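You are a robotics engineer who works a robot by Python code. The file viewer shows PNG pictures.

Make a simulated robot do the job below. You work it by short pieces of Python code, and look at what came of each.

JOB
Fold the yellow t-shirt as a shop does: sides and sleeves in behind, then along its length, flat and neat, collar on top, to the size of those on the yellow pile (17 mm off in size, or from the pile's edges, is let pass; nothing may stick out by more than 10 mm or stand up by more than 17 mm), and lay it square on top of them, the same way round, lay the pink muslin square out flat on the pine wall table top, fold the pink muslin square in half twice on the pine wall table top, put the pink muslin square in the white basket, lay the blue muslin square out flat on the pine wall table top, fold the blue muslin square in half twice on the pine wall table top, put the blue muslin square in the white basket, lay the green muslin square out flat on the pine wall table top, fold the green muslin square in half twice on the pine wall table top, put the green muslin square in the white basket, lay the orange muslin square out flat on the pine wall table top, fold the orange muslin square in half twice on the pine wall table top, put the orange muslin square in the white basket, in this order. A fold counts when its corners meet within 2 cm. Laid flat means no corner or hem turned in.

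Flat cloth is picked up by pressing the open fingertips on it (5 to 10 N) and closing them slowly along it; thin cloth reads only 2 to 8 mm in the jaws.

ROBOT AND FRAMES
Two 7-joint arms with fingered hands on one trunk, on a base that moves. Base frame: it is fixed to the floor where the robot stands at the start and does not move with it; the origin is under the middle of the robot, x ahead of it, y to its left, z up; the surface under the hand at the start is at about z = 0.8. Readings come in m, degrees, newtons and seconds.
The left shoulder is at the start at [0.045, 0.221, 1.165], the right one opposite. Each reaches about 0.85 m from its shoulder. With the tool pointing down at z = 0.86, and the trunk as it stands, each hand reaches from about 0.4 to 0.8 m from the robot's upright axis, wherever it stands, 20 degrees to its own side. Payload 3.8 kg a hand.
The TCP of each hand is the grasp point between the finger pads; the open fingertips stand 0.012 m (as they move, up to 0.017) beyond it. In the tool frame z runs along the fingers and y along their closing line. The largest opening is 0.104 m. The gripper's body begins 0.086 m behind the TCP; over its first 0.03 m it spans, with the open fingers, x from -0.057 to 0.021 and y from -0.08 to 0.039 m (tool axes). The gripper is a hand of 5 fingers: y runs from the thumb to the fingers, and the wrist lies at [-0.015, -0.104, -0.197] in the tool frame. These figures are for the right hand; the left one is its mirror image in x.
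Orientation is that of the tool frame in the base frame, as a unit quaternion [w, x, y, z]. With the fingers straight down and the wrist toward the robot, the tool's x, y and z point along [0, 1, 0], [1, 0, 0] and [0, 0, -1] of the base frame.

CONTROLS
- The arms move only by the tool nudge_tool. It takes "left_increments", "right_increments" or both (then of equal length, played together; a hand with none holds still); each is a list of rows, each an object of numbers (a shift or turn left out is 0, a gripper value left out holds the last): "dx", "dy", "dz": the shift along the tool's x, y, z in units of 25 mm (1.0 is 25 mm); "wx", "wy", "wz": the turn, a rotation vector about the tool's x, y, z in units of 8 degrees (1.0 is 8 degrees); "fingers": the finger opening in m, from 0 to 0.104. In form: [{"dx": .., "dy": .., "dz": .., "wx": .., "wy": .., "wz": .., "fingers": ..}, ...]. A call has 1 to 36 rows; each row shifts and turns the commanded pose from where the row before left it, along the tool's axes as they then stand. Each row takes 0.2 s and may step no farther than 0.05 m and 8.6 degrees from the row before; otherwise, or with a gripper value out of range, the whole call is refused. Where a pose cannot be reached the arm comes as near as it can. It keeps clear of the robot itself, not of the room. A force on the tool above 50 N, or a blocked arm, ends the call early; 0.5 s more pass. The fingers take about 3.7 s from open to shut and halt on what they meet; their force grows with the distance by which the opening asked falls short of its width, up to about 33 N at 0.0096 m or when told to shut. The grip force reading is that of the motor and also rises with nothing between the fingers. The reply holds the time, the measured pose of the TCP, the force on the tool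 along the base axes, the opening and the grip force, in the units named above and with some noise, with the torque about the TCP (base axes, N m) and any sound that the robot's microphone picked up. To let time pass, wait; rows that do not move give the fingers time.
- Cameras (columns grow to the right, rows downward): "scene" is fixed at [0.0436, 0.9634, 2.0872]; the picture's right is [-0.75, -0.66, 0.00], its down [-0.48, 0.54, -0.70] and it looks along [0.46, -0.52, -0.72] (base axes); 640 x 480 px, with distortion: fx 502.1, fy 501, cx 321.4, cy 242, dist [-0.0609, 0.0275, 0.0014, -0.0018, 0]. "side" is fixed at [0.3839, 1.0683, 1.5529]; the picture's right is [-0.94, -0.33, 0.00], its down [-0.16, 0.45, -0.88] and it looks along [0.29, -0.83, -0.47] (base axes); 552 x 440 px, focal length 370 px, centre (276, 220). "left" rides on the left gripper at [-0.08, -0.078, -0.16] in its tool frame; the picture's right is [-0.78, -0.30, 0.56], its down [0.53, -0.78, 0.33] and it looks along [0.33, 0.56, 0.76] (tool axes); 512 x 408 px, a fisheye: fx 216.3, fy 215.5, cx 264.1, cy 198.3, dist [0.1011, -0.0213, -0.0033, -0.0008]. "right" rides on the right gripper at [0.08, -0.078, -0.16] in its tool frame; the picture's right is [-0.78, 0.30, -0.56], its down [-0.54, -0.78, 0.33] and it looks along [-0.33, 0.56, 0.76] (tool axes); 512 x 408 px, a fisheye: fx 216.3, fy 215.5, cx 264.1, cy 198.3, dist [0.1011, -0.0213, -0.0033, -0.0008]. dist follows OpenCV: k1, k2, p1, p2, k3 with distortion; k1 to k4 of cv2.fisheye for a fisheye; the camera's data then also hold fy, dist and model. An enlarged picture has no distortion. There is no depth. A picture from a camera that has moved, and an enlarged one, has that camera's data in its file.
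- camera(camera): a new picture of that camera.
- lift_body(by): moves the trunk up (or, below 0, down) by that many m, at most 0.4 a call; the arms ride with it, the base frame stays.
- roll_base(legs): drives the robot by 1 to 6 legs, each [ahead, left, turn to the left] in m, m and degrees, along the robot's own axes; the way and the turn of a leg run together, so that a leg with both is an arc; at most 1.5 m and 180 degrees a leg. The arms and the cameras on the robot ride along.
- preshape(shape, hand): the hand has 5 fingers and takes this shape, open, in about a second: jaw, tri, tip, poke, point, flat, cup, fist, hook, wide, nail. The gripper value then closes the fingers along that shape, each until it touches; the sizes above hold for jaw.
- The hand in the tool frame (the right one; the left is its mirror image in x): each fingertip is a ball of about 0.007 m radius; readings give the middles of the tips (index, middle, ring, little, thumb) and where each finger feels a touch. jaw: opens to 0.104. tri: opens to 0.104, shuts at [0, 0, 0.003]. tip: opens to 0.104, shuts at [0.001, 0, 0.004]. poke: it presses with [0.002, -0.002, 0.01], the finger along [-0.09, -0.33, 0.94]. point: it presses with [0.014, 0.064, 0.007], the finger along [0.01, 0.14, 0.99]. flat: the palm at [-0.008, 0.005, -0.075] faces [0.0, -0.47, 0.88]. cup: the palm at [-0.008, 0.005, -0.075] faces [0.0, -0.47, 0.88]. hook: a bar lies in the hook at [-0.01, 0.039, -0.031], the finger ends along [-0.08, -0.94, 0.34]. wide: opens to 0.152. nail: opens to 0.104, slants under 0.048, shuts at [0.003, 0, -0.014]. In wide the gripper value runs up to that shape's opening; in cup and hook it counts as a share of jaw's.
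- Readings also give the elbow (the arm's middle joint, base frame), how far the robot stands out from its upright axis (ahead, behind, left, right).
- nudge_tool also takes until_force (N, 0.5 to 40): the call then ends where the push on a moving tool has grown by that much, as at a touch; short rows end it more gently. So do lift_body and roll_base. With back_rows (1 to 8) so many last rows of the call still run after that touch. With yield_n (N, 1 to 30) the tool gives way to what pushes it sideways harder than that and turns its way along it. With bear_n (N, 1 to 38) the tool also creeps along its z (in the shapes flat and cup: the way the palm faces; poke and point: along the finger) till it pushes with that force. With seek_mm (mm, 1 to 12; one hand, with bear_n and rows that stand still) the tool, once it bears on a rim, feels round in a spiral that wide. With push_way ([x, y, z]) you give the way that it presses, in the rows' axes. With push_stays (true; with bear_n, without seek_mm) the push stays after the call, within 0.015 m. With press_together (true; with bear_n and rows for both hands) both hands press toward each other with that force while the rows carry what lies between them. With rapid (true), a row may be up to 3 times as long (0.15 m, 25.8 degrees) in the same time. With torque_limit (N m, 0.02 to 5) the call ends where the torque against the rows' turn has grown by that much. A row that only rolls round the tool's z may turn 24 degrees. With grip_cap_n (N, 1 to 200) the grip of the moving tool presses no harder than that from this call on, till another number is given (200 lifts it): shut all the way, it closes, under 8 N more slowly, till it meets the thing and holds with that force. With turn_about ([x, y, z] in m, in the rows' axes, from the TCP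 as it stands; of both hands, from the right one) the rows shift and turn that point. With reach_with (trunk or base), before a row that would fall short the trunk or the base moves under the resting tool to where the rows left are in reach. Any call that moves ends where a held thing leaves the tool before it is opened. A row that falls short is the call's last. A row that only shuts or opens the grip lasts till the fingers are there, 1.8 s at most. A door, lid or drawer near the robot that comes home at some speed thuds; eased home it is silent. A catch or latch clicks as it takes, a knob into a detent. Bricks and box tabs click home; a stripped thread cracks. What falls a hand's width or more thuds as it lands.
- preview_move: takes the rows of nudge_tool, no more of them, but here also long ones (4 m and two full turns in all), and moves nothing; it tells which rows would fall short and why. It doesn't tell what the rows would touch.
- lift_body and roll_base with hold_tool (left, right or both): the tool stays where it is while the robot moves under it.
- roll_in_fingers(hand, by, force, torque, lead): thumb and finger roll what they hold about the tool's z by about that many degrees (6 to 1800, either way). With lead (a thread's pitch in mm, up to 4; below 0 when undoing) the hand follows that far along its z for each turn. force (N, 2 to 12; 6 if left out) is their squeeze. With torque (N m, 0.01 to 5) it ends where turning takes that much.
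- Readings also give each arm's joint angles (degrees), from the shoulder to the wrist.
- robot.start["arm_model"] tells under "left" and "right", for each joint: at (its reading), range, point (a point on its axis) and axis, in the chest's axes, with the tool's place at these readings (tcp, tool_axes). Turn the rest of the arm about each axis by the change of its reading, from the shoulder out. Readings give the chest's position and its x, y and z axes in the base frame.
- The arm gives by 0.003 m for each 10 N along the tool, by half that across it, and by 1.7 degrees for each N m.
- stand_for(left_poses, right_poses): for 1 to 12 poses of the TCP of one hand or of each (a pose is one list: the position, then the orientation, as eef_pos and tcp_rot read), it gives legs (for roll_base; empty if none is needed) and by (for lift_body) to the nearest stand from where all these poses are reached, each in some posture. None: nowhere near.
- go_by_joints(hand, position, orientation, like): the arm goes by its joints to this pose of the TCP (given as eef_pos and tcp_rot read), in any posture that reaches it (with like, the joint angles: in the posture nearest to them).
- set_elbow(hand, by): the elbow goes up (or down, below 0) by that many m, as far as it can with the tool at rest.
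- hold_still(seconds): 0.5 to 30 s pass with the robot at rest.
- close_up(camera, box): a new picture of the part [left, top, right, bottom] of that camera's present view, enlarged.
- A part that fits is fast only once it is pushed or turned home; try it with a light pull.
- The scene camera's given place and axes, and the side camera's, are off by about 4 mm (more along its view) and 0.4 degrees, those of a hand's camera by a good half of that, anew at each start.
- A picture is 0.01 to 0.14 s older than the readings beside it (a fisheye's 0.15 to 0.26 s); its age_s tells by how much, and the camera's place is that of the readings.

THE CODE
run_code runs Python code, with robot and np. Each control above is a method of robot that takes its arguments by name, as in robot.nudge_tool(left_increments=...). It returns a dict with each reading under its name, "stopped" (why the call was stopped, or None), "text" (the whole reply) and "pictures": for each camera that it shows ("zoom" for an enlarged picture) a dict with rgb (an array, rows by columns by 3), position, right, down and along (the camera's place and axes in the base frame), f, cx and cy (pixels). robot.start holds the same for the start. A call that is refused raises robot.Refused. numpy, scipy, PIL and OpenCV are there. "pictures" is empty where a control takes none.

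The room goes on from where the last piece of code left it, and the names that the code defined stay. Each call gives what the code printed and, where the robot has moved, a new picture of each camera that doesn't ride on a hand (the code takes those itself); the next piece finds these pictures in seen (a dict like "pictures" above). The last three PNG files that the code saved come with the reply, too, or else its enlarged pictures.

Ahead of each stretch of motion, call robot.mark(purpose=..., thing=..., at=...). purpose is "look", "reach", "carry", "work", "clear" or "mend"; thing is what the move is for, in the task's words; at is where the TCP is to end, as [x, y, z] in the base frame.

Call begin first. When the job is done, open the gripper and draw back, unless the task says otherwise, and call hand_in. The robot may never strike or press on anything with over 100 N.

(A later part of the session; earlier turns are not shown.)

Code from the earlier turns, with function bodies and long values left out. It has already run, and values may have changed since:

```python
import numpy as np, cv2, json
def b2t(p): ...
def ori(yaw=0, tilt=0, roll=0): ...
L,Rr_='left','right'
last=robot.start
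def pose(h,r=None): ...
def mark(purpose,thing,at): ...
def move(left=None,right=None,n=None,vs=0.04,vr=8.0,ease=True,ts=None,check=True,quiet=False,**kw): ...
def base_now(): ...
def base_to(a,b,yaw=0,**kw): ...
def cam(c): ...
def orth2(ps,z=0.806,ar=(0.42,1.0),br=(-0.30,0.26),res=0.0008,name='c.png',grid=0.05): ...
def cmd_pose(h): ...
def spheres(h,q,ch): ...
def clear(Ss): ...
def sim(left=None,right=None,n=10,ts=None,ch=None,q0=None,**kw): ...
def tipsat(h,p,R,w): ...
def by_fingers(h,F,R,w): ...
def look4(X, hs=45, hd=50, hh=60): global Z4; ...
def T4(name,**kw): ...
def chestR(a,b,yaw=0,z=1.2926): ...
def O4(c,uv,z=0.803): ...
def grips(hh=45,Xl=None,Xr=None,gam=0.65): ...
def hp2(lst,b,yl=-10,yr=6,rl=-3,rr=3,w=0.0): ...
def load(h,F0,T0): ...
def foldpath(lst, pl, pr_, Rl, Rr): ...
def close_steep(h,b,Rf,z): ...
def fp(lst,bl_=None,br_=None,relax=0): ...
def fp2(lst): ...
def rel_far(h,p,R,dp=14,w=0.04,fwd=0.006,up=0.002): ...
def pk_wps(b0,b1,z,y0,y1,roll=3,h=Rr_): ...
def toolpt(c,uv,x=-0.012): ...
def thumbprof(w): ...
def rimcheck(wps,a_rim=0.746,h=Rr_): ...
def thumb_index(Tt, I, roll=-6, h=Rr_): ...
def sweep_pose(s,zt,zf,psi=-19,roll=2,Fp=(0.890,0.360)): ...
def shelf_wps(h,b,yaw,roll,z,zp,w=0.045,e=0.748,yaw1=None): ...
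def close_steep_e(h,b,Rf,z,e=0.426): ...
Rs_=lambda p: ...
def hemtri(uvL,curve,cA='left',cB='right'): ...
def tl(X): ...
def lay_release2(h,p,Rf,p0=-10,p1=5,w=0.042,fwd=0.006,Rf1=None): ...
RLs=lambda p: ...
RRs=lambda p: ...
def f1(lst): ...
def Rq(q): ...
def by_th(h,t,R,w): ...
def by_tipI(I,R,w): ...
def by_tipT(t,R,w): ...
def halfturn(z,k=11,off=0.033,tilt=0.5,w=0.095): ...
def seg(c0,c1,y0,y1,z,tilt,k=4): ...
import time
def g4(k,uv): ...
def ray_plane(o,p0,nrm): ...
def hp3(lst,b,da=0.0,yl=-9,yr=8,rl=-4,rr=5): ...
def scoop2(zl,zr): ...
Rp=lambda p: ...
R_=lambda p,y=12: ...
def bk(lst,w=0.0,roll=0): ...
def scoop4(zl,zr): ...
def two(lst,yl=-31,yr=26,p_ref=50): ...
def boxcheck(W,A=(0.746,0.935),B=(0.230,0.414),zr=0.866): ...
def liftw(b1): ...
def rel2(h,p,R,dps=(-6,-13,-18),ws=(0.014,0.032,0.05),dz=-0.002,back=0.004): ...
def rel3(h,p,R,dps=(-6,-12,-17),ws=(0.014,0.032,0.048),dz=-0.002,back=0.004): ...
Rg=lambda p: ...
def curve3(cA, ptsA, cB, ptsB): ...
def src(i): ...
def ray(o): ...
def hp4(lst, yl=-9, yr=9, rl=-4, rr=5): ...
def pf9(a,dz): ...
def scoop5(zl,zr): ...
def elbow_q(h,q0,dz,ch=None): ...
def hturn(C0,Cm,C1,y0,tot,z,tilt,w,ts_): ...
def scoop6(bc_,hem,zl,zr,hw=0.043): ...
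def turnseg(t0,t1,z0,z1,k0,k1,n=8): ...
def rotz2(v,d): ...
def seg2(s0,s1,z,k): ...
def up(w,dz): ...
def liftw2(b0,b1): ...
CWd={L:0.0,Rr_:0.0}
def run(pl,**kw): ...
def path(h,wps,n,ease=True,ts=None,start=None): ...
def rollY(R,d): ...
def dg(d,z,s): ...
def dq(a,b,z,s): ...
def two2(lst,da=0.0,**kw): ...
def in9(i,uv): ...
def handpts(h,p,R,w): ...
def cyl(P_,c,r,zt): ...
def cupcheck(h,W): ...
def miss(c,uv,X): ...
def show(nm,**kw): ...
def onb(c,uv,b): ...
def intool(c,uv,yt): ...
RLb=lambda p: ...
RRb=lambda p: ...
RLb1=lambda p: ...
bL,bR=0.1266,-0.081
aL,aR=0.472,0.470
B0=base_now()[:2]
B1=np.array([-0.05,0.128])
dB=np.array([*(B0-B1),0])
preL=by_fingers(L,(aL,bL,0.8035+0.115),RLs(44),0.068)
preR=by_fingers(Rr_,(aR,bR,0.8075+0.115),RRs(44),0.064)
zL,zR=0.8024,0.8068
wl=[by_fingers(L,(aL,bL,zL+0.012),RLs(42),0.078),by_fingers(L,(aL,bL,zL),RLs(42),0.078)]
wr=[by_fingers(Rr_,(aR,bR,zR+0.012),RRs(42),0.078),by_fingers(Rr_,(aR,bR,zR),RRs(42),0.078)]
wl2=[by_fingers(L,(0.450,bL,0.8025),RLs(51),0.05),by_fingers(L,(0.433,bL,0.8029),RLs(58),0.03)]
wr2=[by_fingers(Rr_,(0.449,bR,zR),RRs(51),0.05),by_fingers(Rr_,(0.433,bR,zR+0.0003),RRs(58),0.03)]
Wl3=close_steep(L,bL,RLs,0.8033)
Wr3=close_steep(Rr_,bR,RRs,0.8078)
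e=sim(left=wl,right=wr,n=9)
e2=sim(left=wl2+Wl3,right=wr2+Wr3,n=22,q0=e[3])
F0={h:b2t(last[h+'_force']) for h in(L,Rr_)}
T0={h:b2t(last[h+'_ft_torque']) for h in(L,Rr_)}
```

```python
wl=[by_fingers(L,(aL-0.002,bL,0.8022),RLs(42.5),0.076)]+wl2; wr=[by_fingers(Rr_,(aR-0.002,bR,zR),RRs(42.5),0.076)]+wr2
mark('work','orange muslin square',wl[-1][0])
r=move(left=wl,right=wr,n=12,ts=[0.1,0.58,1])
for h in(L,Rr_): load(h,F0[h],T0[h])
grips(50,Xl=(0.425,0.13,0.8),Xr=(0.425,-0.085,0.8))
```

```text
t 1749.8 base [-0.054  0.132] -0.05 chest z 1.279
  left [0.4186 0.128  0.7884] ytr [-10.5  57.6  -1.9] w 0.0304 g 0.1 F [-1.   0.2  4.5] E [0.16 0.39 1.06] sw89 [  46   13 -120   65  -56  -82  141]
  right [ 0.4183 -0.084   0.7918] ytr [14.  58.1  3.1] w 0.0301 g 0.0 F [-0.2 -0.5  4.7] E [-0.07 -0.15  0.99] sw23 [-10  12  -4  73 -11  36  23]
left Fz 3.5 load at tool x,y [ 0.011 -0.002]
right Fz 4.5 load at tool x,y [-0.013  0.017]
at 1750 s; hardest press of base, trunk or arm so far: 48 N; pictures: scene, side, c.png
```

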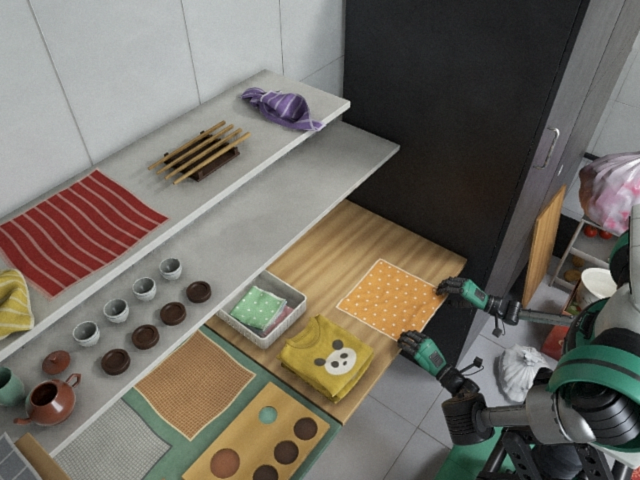

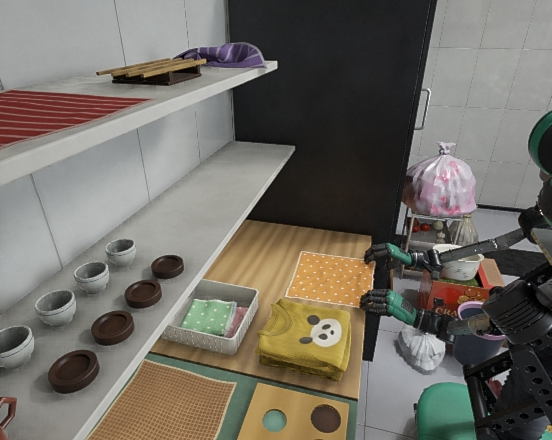

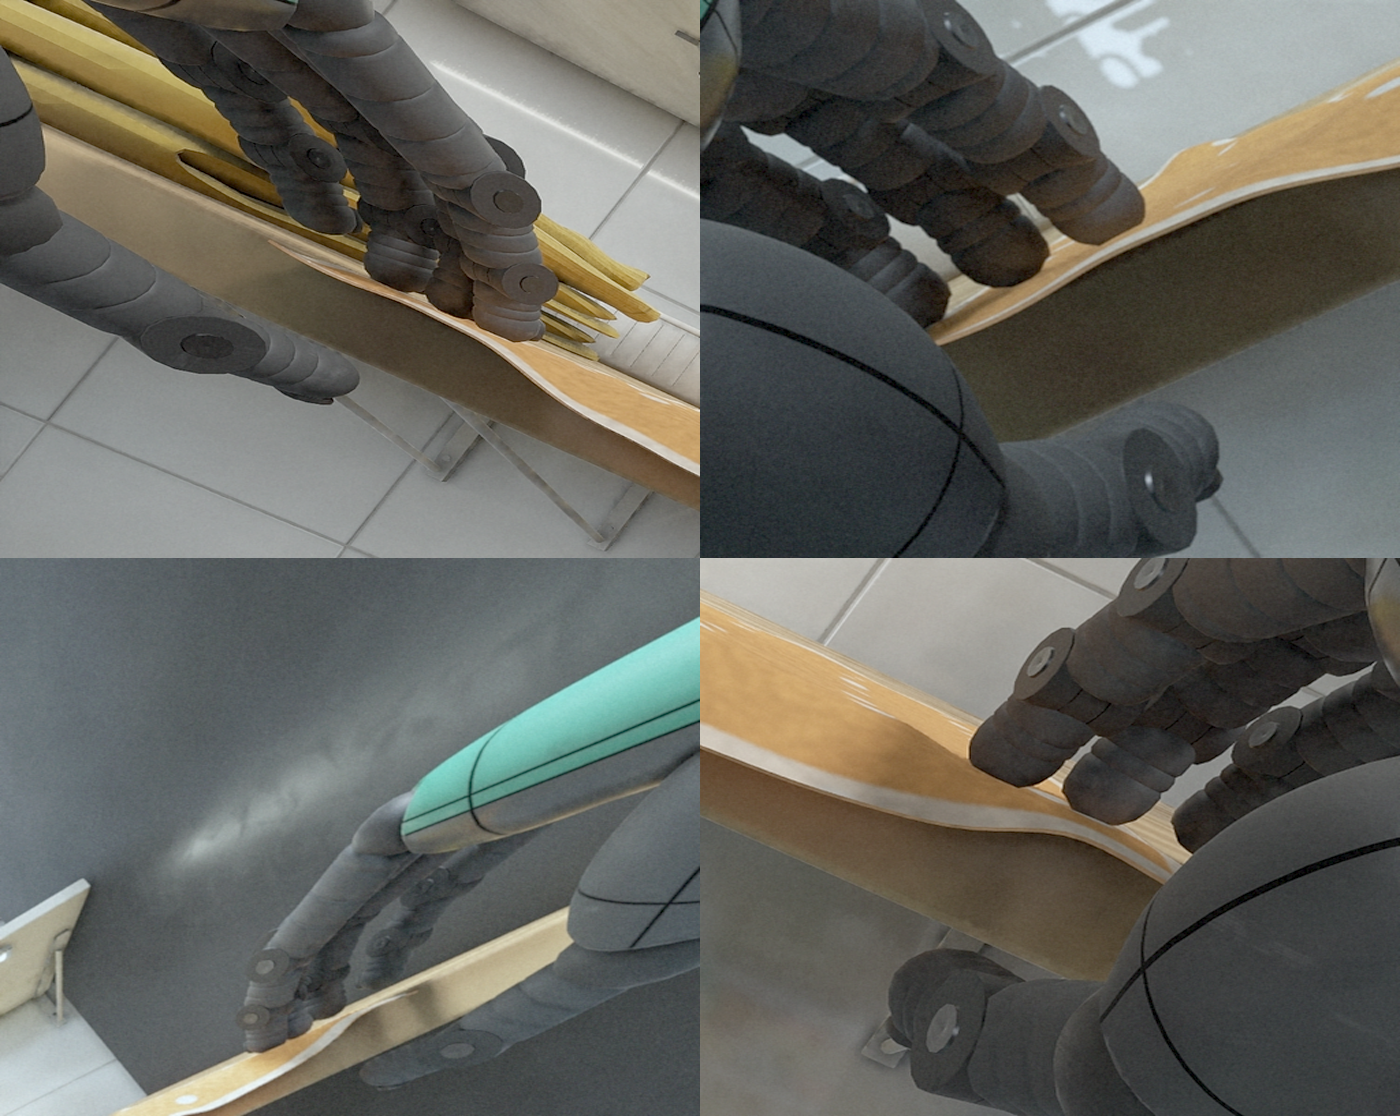

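```python
mark('reach','orange muslin square',Wl3[-1][0])
r=move(left=Wl3+[Wl3[-1]],right=Wr3+[Wr3[-1]],n=12,ease=False)
time.sleep(0.8)
grips(45)
```

```text
t 1753.4 base [-0.054  0.132] -0.05 chest z 1.279
  left [0.4167 0.1281 0.814 ] ytr [-10.   50.   -2.1] w 0.0046 g 14.0 F [-0.6  0.1  1. ] E [0.17 0.42 1.08] sw86 [  50   20 -116   81  -49  -78  131]
  right [ 0.4177 -0.0825  0.8187] ytr [13.8 49.6  3.3] w 0.0049 g 14.0 F [ 0.5 -0.3 -0.1] E [-0.09 -0.18  1.  ] sw29 [-15  18  -6  89 -11  18  28]
at 1760 s; hardest press of base, trunk or arm so far: 48 N; pictures: scene, side, c.png
```

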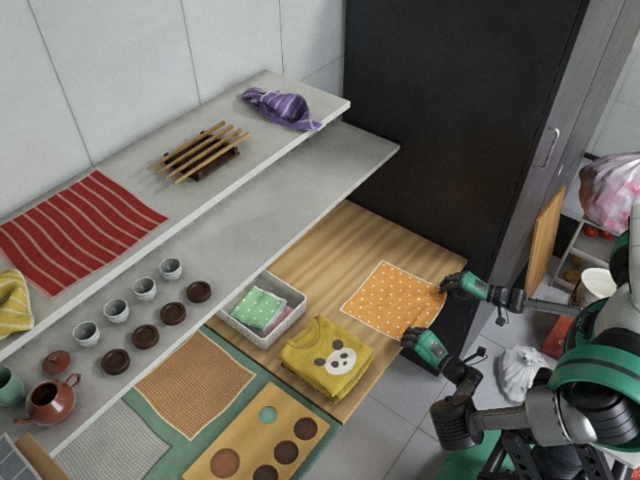

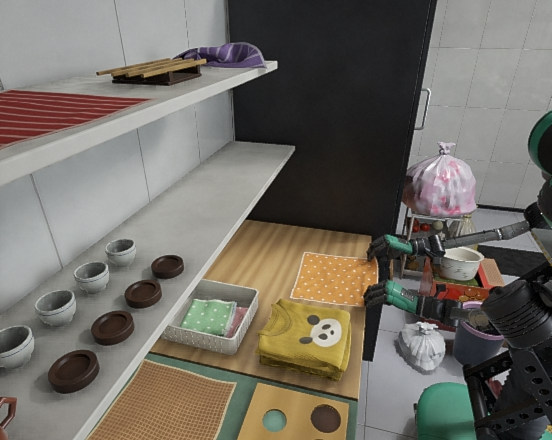

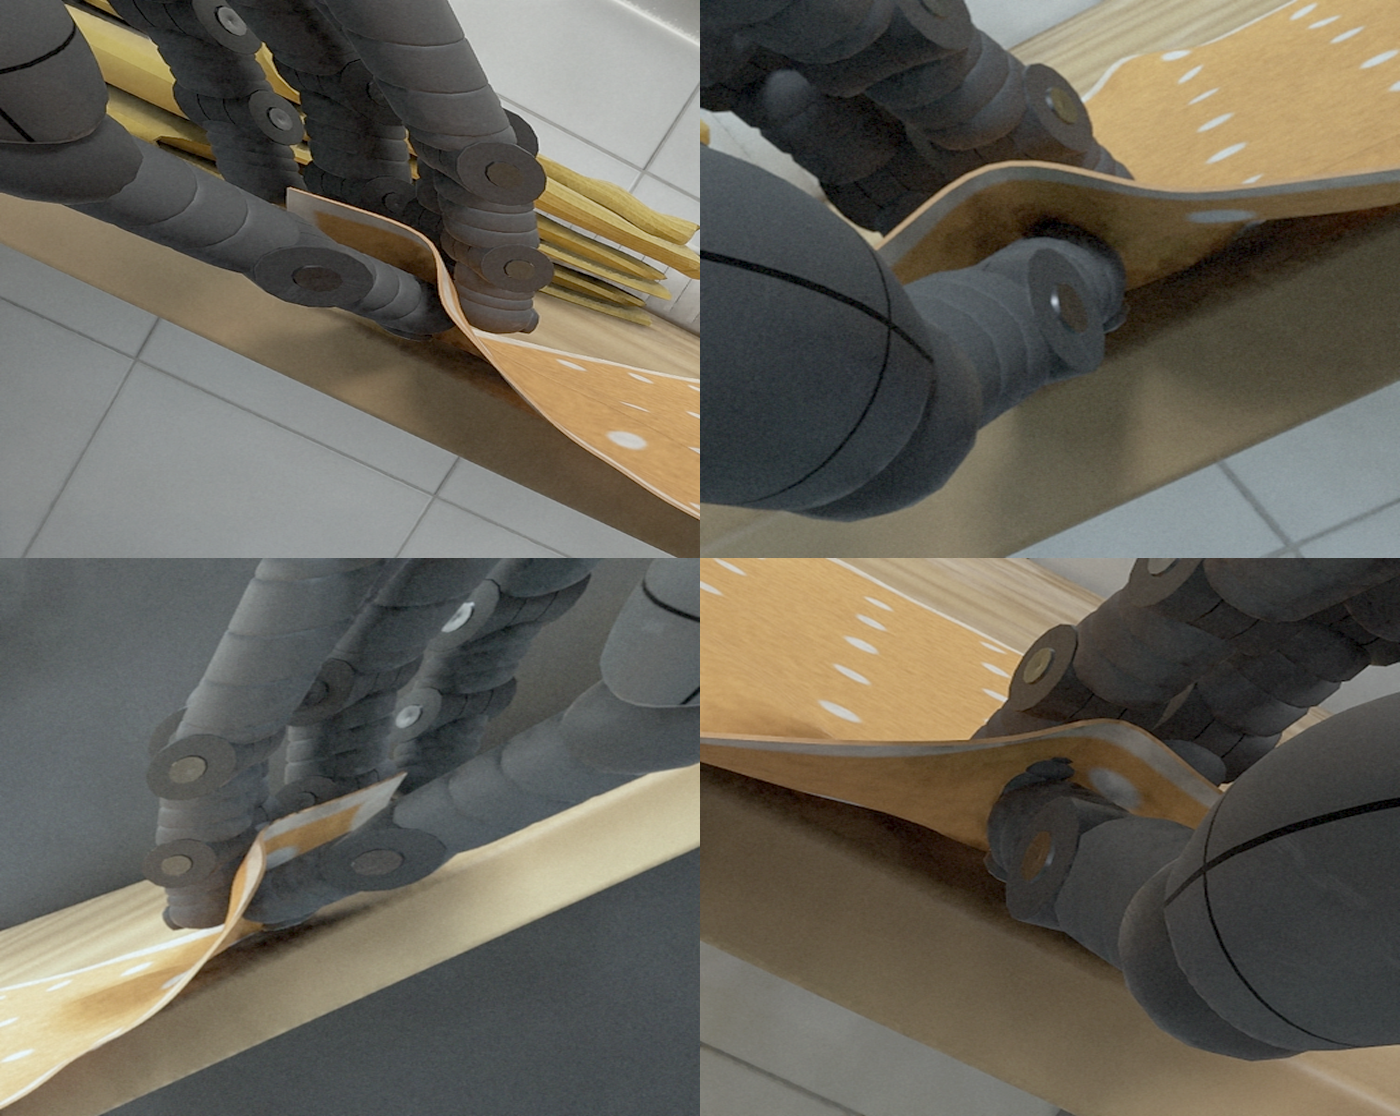

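```python
(pl_,Rl_s),(pr_,Rr_s)=cmd_pose(L),cmd_pose(Rr_)
PL=(pl_[1],-0.002); PR=(pr_[1],0.002); print(PL,PR,CWd)
Wa=f1([(0.424,0.86,42,0,-0.002),(0.430,0.95,30,0.002,-0.003)])
Wb=hp2([(0.424,1.02,21,0.208),(0.411,1.060,14,0.209)],0.028,yl=-9,yr=9,rl=-4,rr=5)
W={h:Wa[h]+Wb[h] for h in Wa}
e=sim(**W,n=14); print({k:v for k,v in e[2].items() if v[0]<0.06})
if e[1][0]>0.006 and max(e[0].values())<0.001:
    mark('work','orange muslin square',(0.411,0.028,1.06))
    r=move(**W,n=18,ts=[0.22,0.52,0.78,1])
    time.sleep(1.5)
    look4((0.43,0.03,0.93),95,100,150)
    grips(45)
```

```text
(np.float64(0.12806162188240422), -0.002) (np.float64(-0.08252315532910796), 0.002) {'left': 0.0, 'right': 0.0}
err {'left': 0, 'right': 0} arm-arm (0.058, 'cam', 'cam', 13) {}
   left [ 85.  38. -93. 123.  31. -75.  87.] sw88 E [0.21 0.51 1.25]
   right [ 16.  57. -17. 131.  38. -66.  40.] sw60 E [ 0.03 -0.33  1.13]
{('left', 'table'): (0.059, 'knuck', 0)}
t 1765.7 base [-0.054  0.132] -0.05 chest z 1.279
  left [0.4107 0.133  1.0589] ytr [-8.6 14.  -3.8] w 0.0046 g 14.5 F [0.1 0.2 0.6] E [0.21 0.51 1.25] sw87 [ 84  38 -93 123  31 -76  87]
  right [ 0.4106 -0.0759  1.0608] ytr [ 9.2 14.1  4.7] w 0.0049 g 14.5 F [ 0.6 -0.  -0.2] E [ 0.03 -0.33  1.12] sw59 [ 15  57 -16 132  37 -67  39]
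at 1780 s; hardest press of base, trunk or arm so far: 48 N; pictures: scene, side, a.png, b.png, c.png
```

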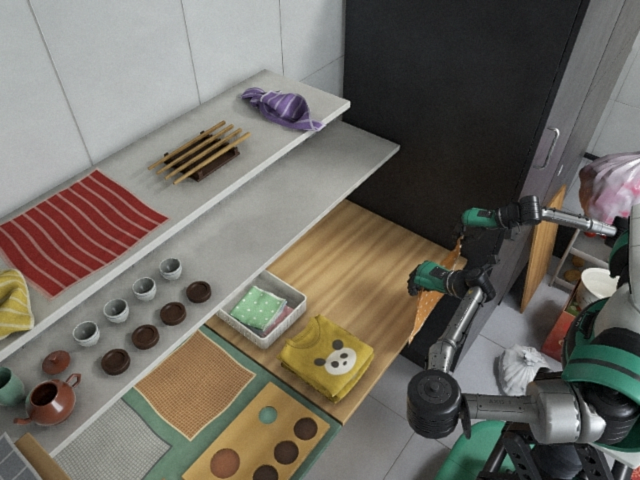

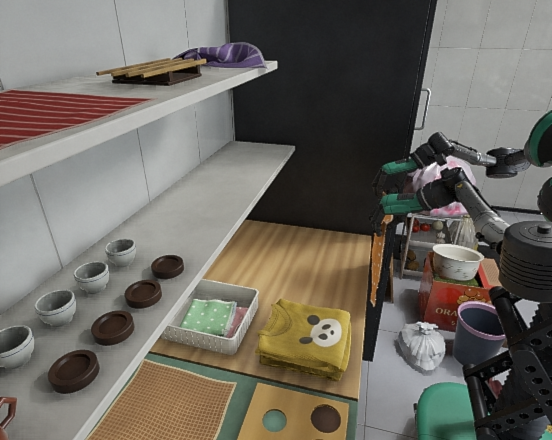

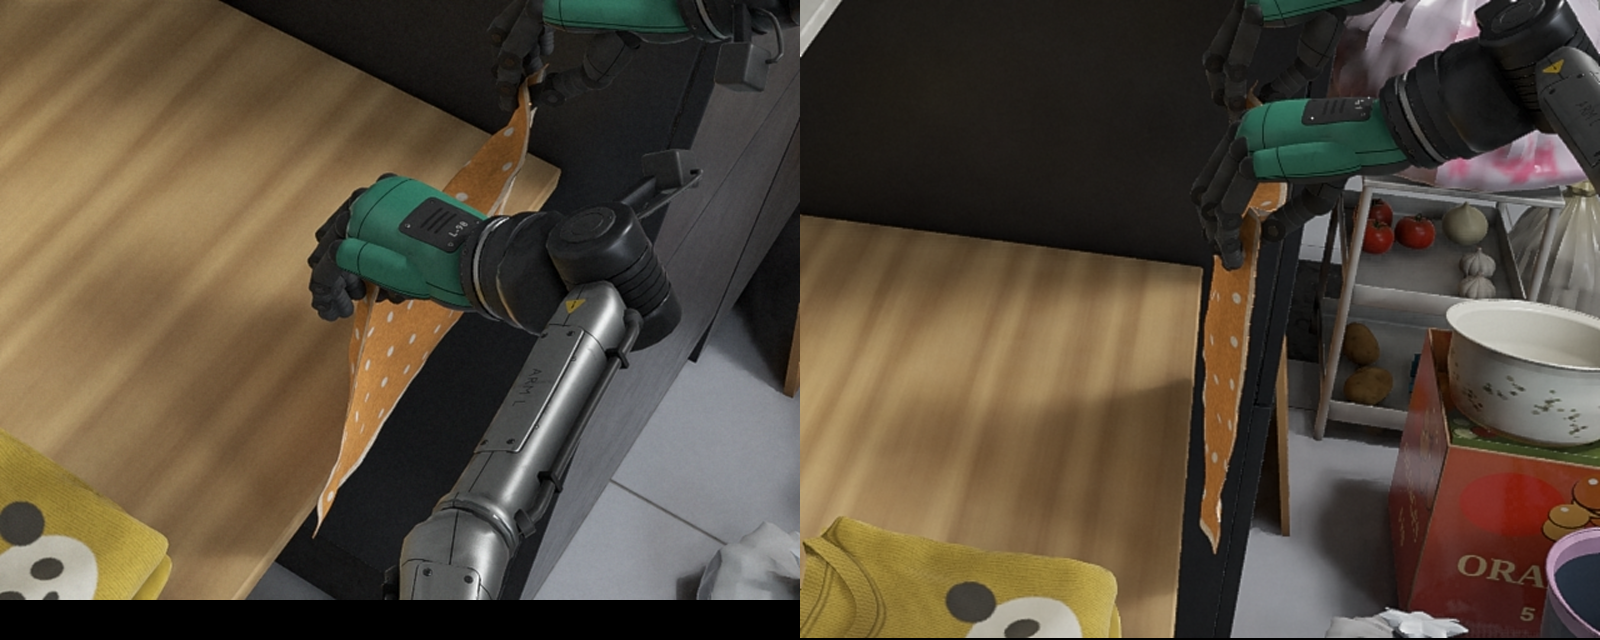

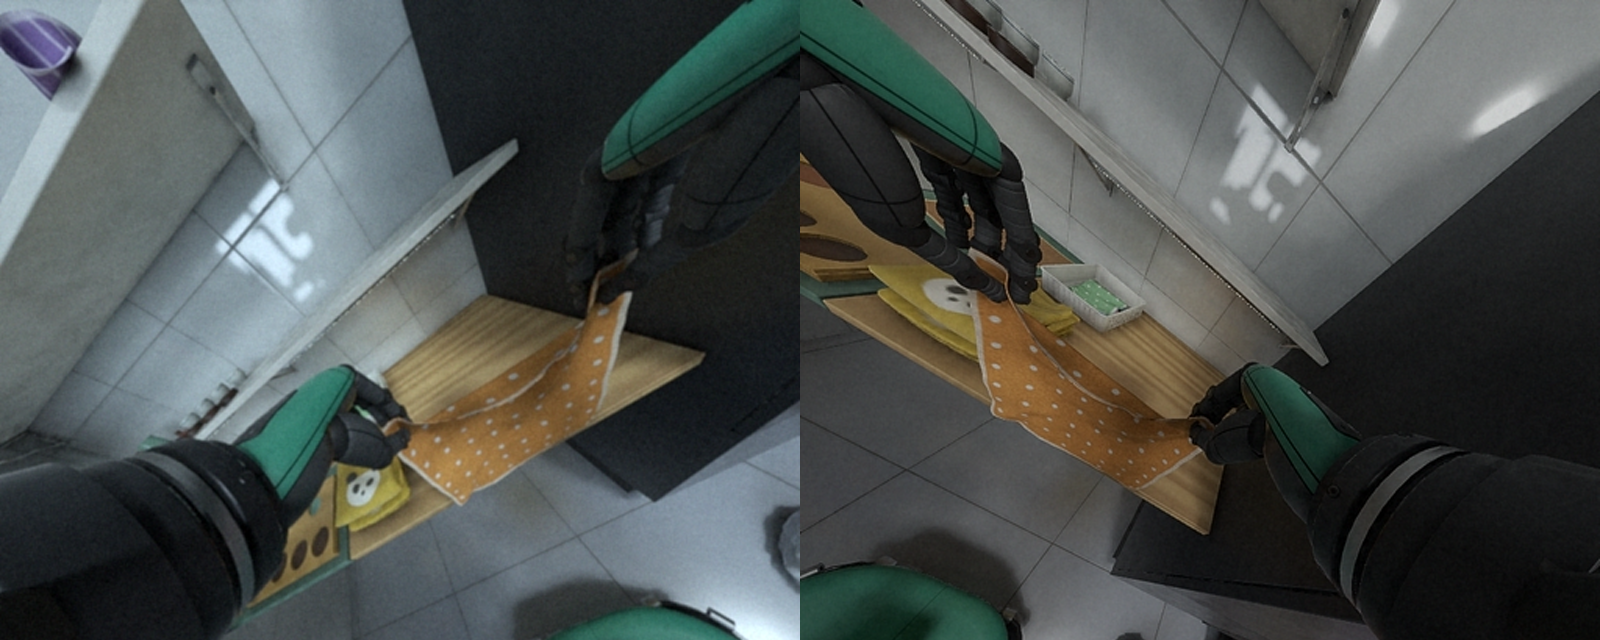

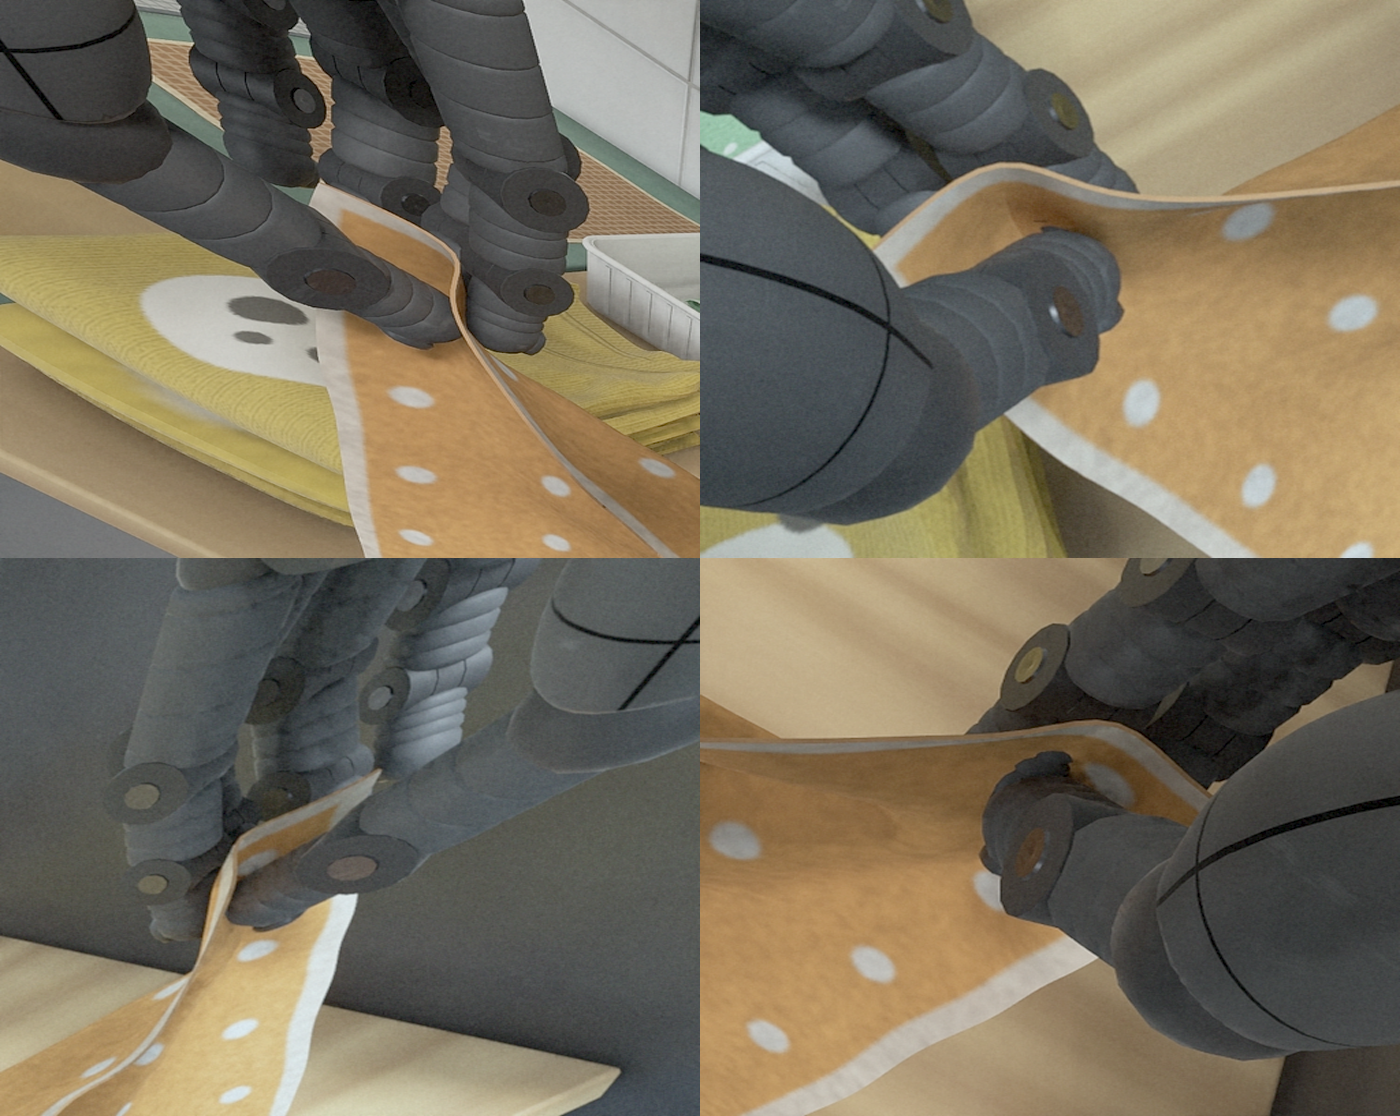

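```python
BLc=T4('BL',scene=(317,539),side=(1215,553),left=(462,505),right=(996,417))
BRc=T4('BR',left=(597,411),right=(1139,489))
print(pose(L)[0]-BLc,pose(Rr_)[0]-BRc)
```

```text
BL [0.4015 0.167  0.8197] [array([-0.4, -0.3]), array([0.9, 0.5]), array([-0. , -0.4]), array([-0.3,  0. ])]
BR [ 0.4078 -0.0873  0.8575] [array([-0.3, -0.3]), array([-0.2,  0.3])]
[ 0.0092 -0.034   0.2392] [0.0028 0.0114 0.2033]
at 1780 s; hardest press of base, trunk or arm so far: 48 N; pictures: none, as the robot has not moved
```

```python
look4((0.41,-0.07,0.85),45,50,35)
```

```text
at 1790 s; hardest press of base, trunk or arm so far: 48 N; pictures: a.png, b.png
```

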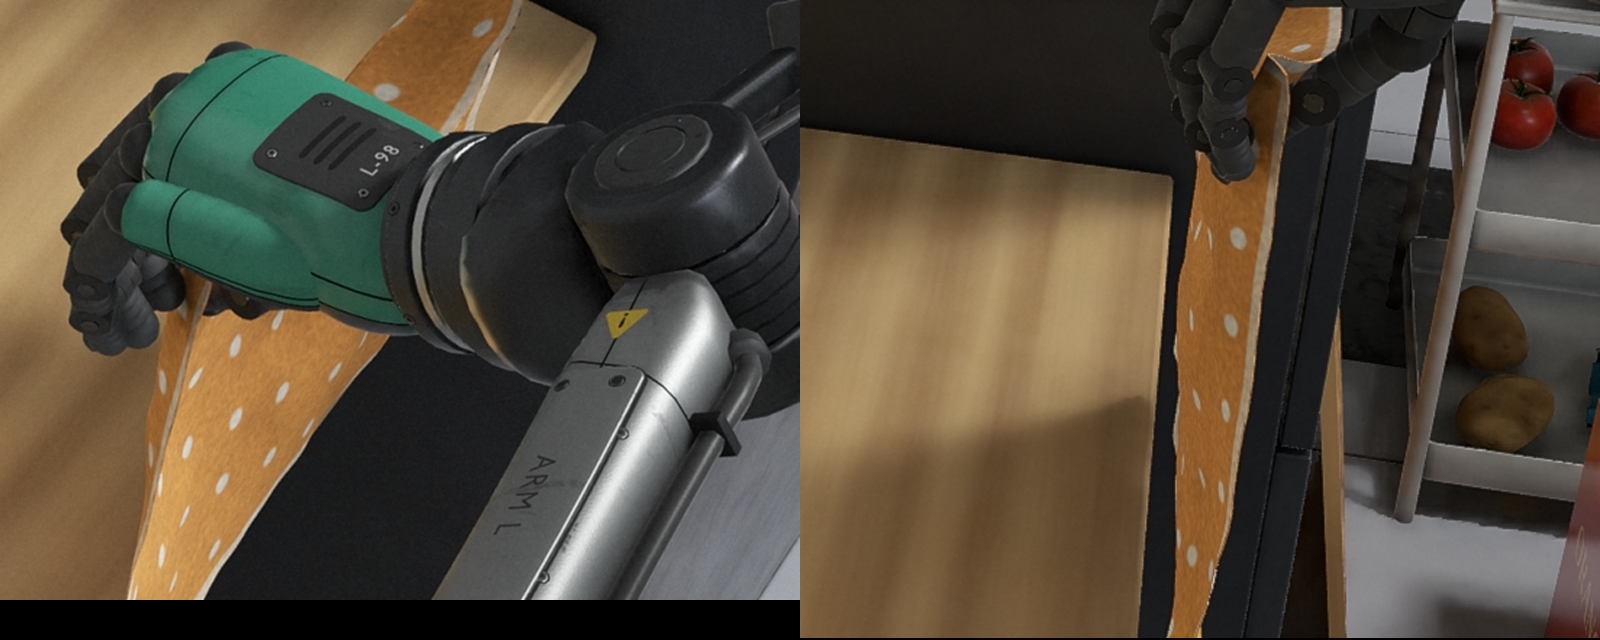

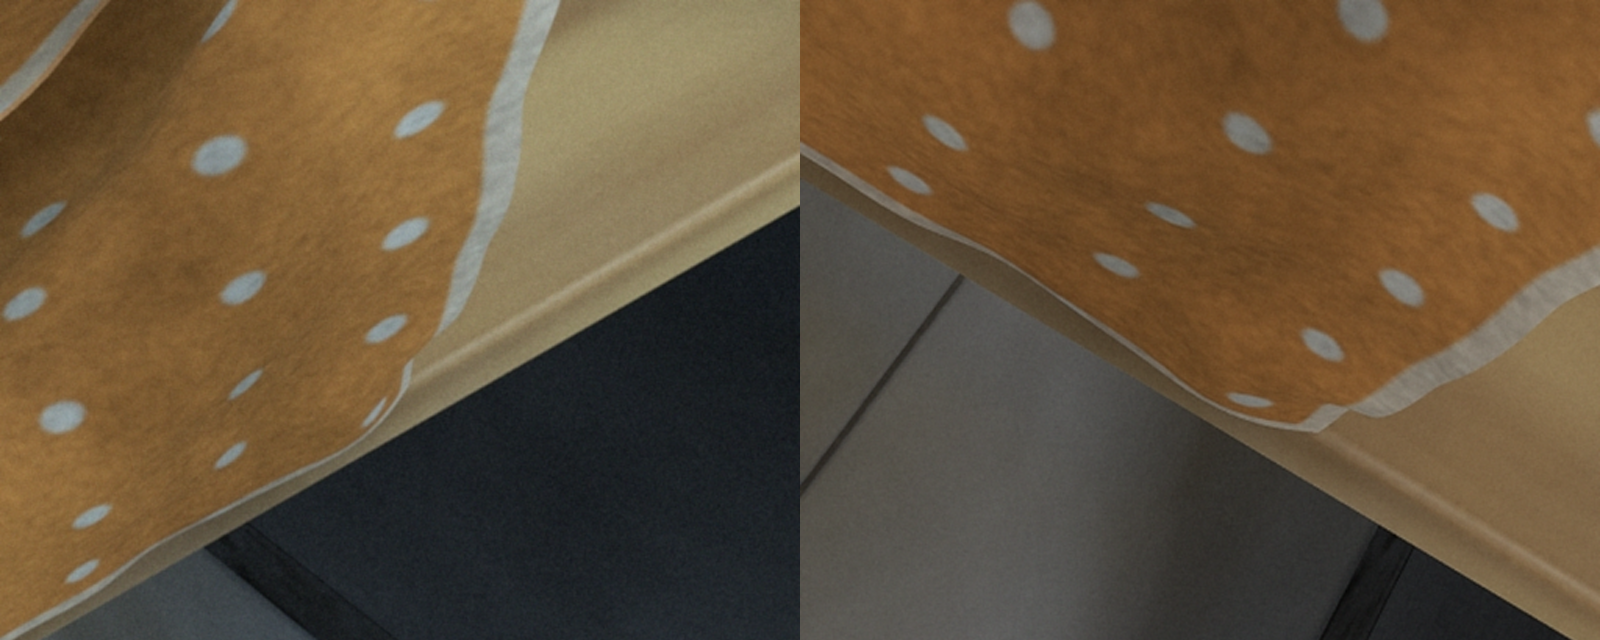

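```python
T4('dot last',left=(375,411),right=(1249,401)); T4('corner',left=(406,388),right=(1316,431)); T4('dot',left=(386,329),right=(1322,344)); T4('dot',left=(405,234),right=(1401,287)); T4('dot',left=(230,455),right=(1116,265))
bl_,br_=0.133,-0.077
W=hp4([(0.402,bl_,1.050,0.402,br_,1.053,12),(0.403,bl_,1.026,0.403,br_,1.030,10),(0.435,bl_,1.020,0.436,br_,1.024,9),(0.48,bl_,1.006,0.481,br_,1.010,8),(0.53,bl_,0.976,0.531,br_,0.980,6),(0.575,bl_,0.938,0.577,br_,0.942,5),(0.604,bl_,0.907,0.606,br_,0.911,5),(0.624,bl_,0.905,0.626,br_,0.909,7)])
e=sim(**W,n=24); print({k:v for k,v in e[2].items() if v[0]<0.06})
```

```text
dot last [ 0.4103 -0.0757  0.8348] [array([-5.6, -5.3]), array([-5.7,  7.6])]
corner [ 0.4172 -0.091   0.8181] [array([-6.6, -6.2]), array([-6.5,  8.8])]
dot [ 0.4112 -0.0765  0.8681] [array([-6.3, -5.8]), array([-6.3,  8.4])]
dot [ 0.4107 -0.0772  0.9023] [array([-6.3, -5.7]), array([-6. ,  8.2])]
dot [ 0.4109 -0.0434  0.8531] [array([-5. , -5.1]), array([-5.9,  7.2])]
err {'left': 0.0002, 'right': 0.0002} arm-arm (0.055, 'cam', 'cam', 21) {}
   left [ 74.   7. -95.  45.  50. -36.  53.] sw89 E [0.24 0.36 1.19]
   right [ 49.  23. -36.  57.  40. -47.   7.] sw43 E [ 0.18 -0.19  1.11]
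{}
at 1790 s; hardest press of base, trunk or arm so far: 48 N; pictures: none, as the robot has not moved
```

```python
mark('work','orange muslin square',(0.625,0.028,0.907))
r=move(**W,n=26,ts=[0.12,0.24,0.35,0.47,0.60,0.73,0.87,1])
time.sleep(0.4)
look4((0.52,0.03,0.83),70,75,150)
```

```text
t 1796.6 base [-0.054  0.132] -0.05 chest z 1.278
  left [0.6244 0.1314 0.9045] ytr [-9.2  6.8 -4.3] w 0.0046 g 14.0 F [-0.1  0.4  0.7] E [0.24 0.36 1.18] sw88 [ 74   7 -93  45  50 -37  51]
  right [ 0.6253 -0.0772  0.9099] ytr [8.9 7.  5.2] w 0.0049 g 14.1 F [ 0.5 -0.1 -0.2] E [ 0.18 -0.19  1.1 ] sw42 [ 48  23 -35  58  40 -48   7]
at 1803 s; hardest press of base, trunk or arm so far: 48 N; pictures: scene, side, a.png, b.png
```

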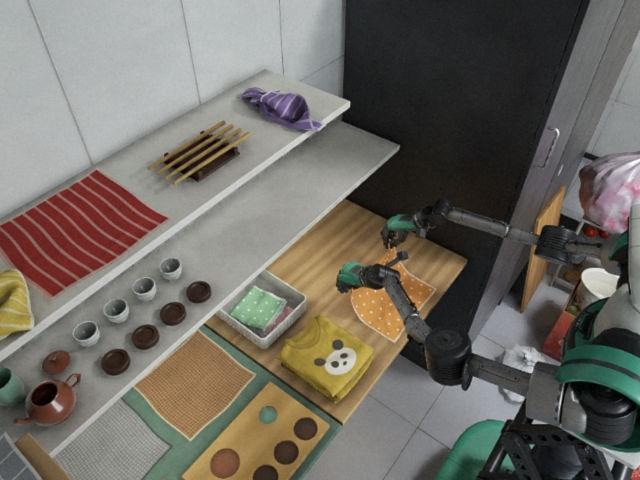

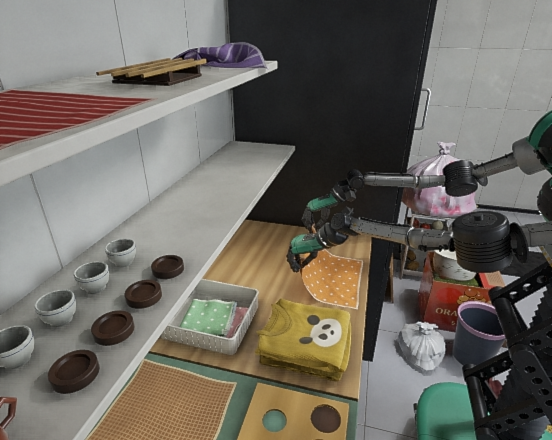

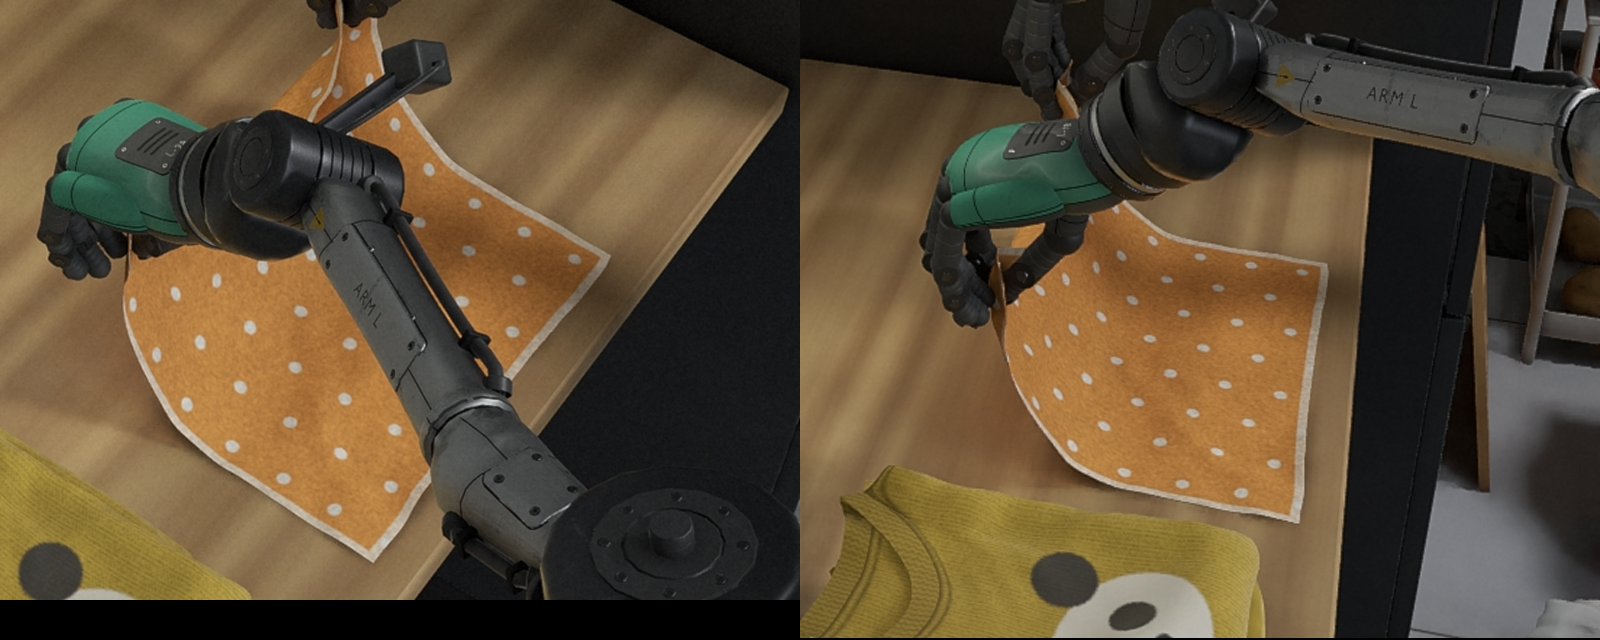

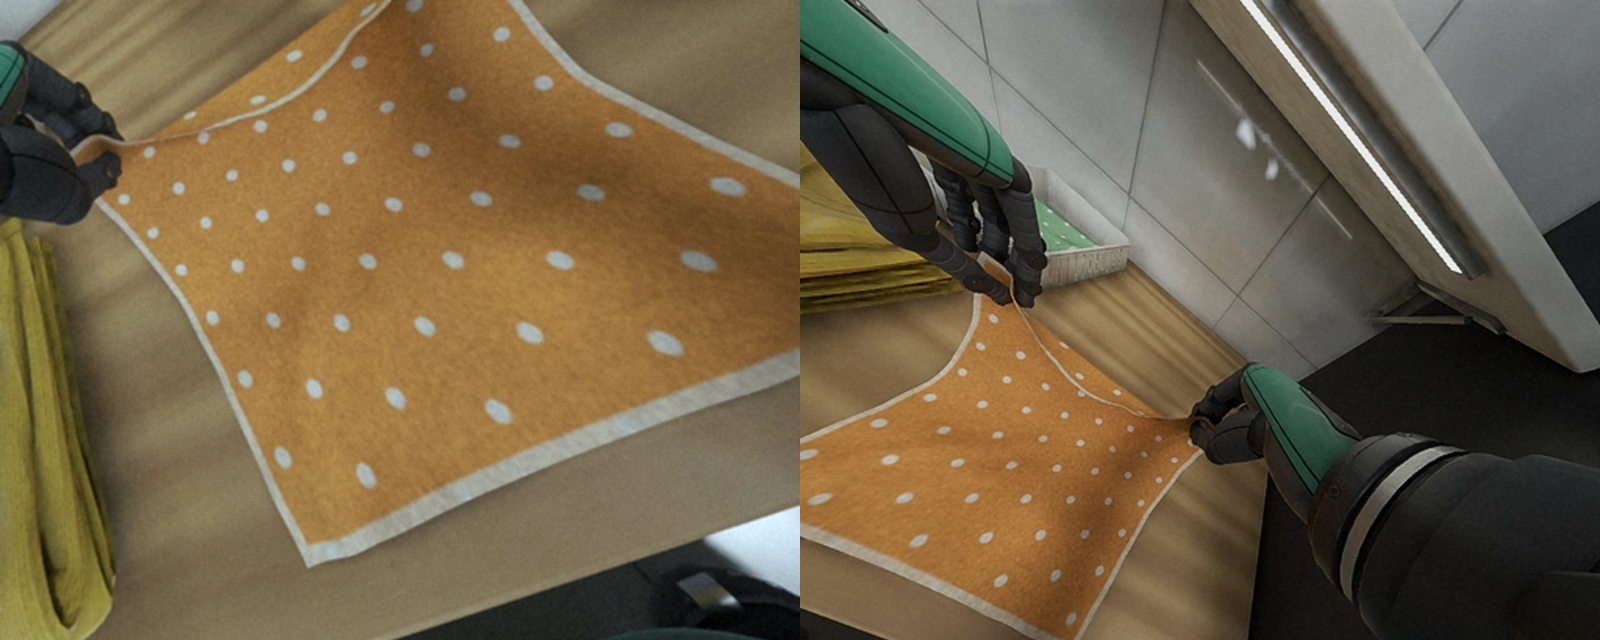

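```python
BLc=T4('BL',scene=(374,562),side=(1299,522),left=(307,568)); O4('scene',(374,562),0.802)
BRc=T4('BR',scene=(610,257),side=(1327,265)); O4('scene',(610,257),0.802)
for nm,s_,d_ in (('rdot1',(574,259),(1303,272)),('rdot2',(524,232),(1251,265)),('rdot3',(475,203),(1200,257)),('rdot4',(428,169),(1153,241)),('ldot1',(335,510),(1241,493)),('ldot2',(283,479),(1182,484)),('ldot3',(232,446),(1124,472)),('ldot4',(187,404),(1073,444)),('ldot5',(156,355),(1035,407))): T4(nm,scene=s_,side=d_)
grips(45)
```

```text
BL [0.4485 0.1649 0.8019] [array([ 0.8, -0.1]), array([1.1, 0.1]), array([-1.6, -2.5])]
scene (374, 562) [0.4488 0.1653 0.802 ]
BR [ 0.4492 -0.0954  0.8007] [array([0.1, 0.1]), array([ 0., -0.])]
scene (610, 257) [ 0.4489 -0.0944  0.802 ]
rdot1 [ 0.4642 -0.0791  0.8034] [array([0.2, 0.3]), array([-0. , -0.1])]
rdot2 [ 0.498  -0.081   0.8014] [array([-0. , -0.1]), array([0.2, 0.1])]
rdot3 [ 0.5322 -0.0837  0.8001] [array([0.1, 0. ]), array([0.1, 0. ])]
rdot4 [ 0.5646 -0.0826  0.8084] [array([0.3, 0.5]), array([-0.2, -0.2])]
ldot1 [0.4825 0.1506 0.803 ] [array([-0.1, -0.2]), array([0.3, 0.2])]
ldot2 [0.5157 0.1502 0.8017] [array([-0. , -0.1]), array([0.2, 0.2])]
ldot3 [0.5491 0.1498 0.8029] [array([0.1, 0. ]), array([0.2, 0.1])]
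ldot4 [0.5791 0.151  0.8177] [array([-0. , -0.1]), array([0.2, 0.1])]
ldot5 [0.6033 0.1468 0.8368] [array([0.6, 0.9]), array([-0.4, -0.5])]
at 1812 s; hardest press of base, trunk or arm so far: 48 N; pictures: c.png
```

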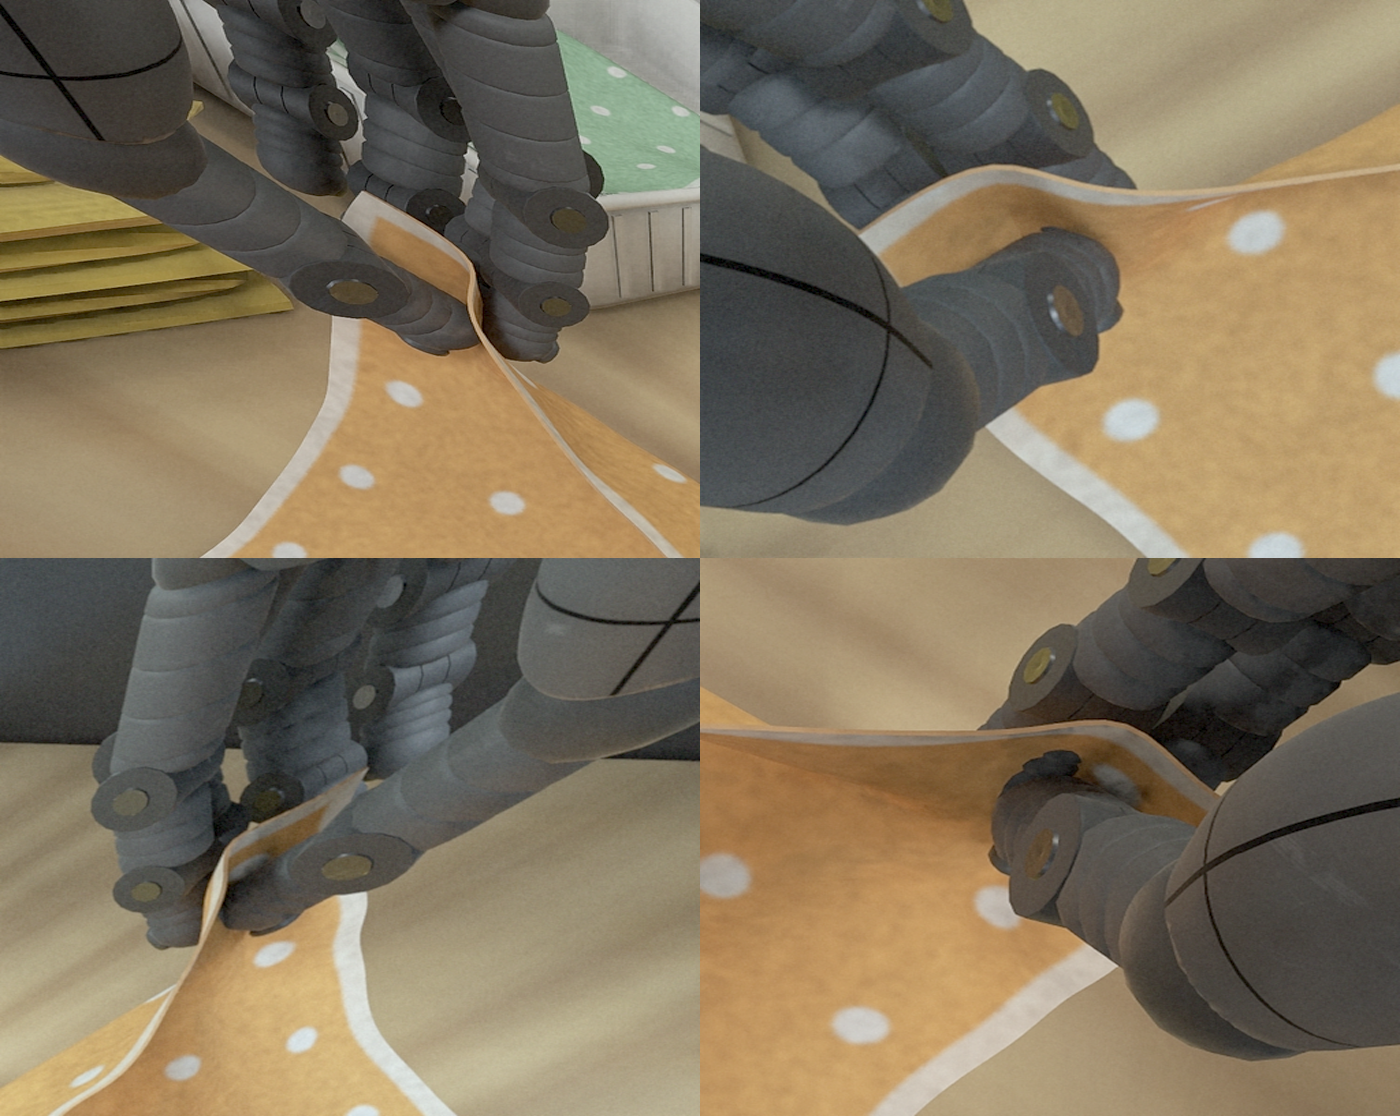

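```python
W=hp4([(0.602,0.133,0.895,0.602,-0.075,0.899,8),(0.578,0.135,0.881,0.577,-0.073,0.885,9),(0.551,0.136,0.862,0.549,-0.072,0.866,11),(0.523,0.137,0.843,0.521,-0.071,0.847,12),(0.500,0.137,0.831,0.498,-0.071,0.835,13)])
e=sim(**W,n=16); print({k:v for k,v in e[2].items() if v[0]<0.06})
mark('work','orange muslin square',(0.487,0.033,0.828))
r=move(**W,n=17)
time.sleep(0.3)
look4((0.51,0.035,0.81),62,66,150)
```

```text
err {'left': 0, 'right': 0.0002} arm-arm (0.055, 'cam', 'cam', 3) {}
   left [ 62.  24. -97.  81.   9. -47.  89.] sw84 E [0.2  0.44 1.13]
   right [ 17.  34. -31.  90.  23. -38.  26.] sw47 E [ 0.05 -0.24  1.04]
{('left', 'table'): (0.058, 'knuck', 15), ('left', 'pile'): (0.055, 'knuck', 15)}
t 1817.2 base [-0.054  0.132] -0.05 chest z 1.279
  left [0.5    0.1374 0.831 ] ytr [-9.1 13.1 -3.9] w 0.0046 g 14.1 F [0.2 0.4 1.2] E [0.21 0.44 1.14] sw86 [ 63  24 -99  81   9 -47  90]
  right [ 0.4987 -0.0708  0.8357] ytr [ 9.  12.8  5. ] w 0.0049 g 13.7 F [ 0.7 -0.2 -0.3] E [ 0.06 -0.25  1.05] sw48 [ 18  35 -32  90  23 -38  26]
at 1824 s; hardest press of base, trunk or arm so far: 48 N; pictures: scene, side, a.png, b.png
```

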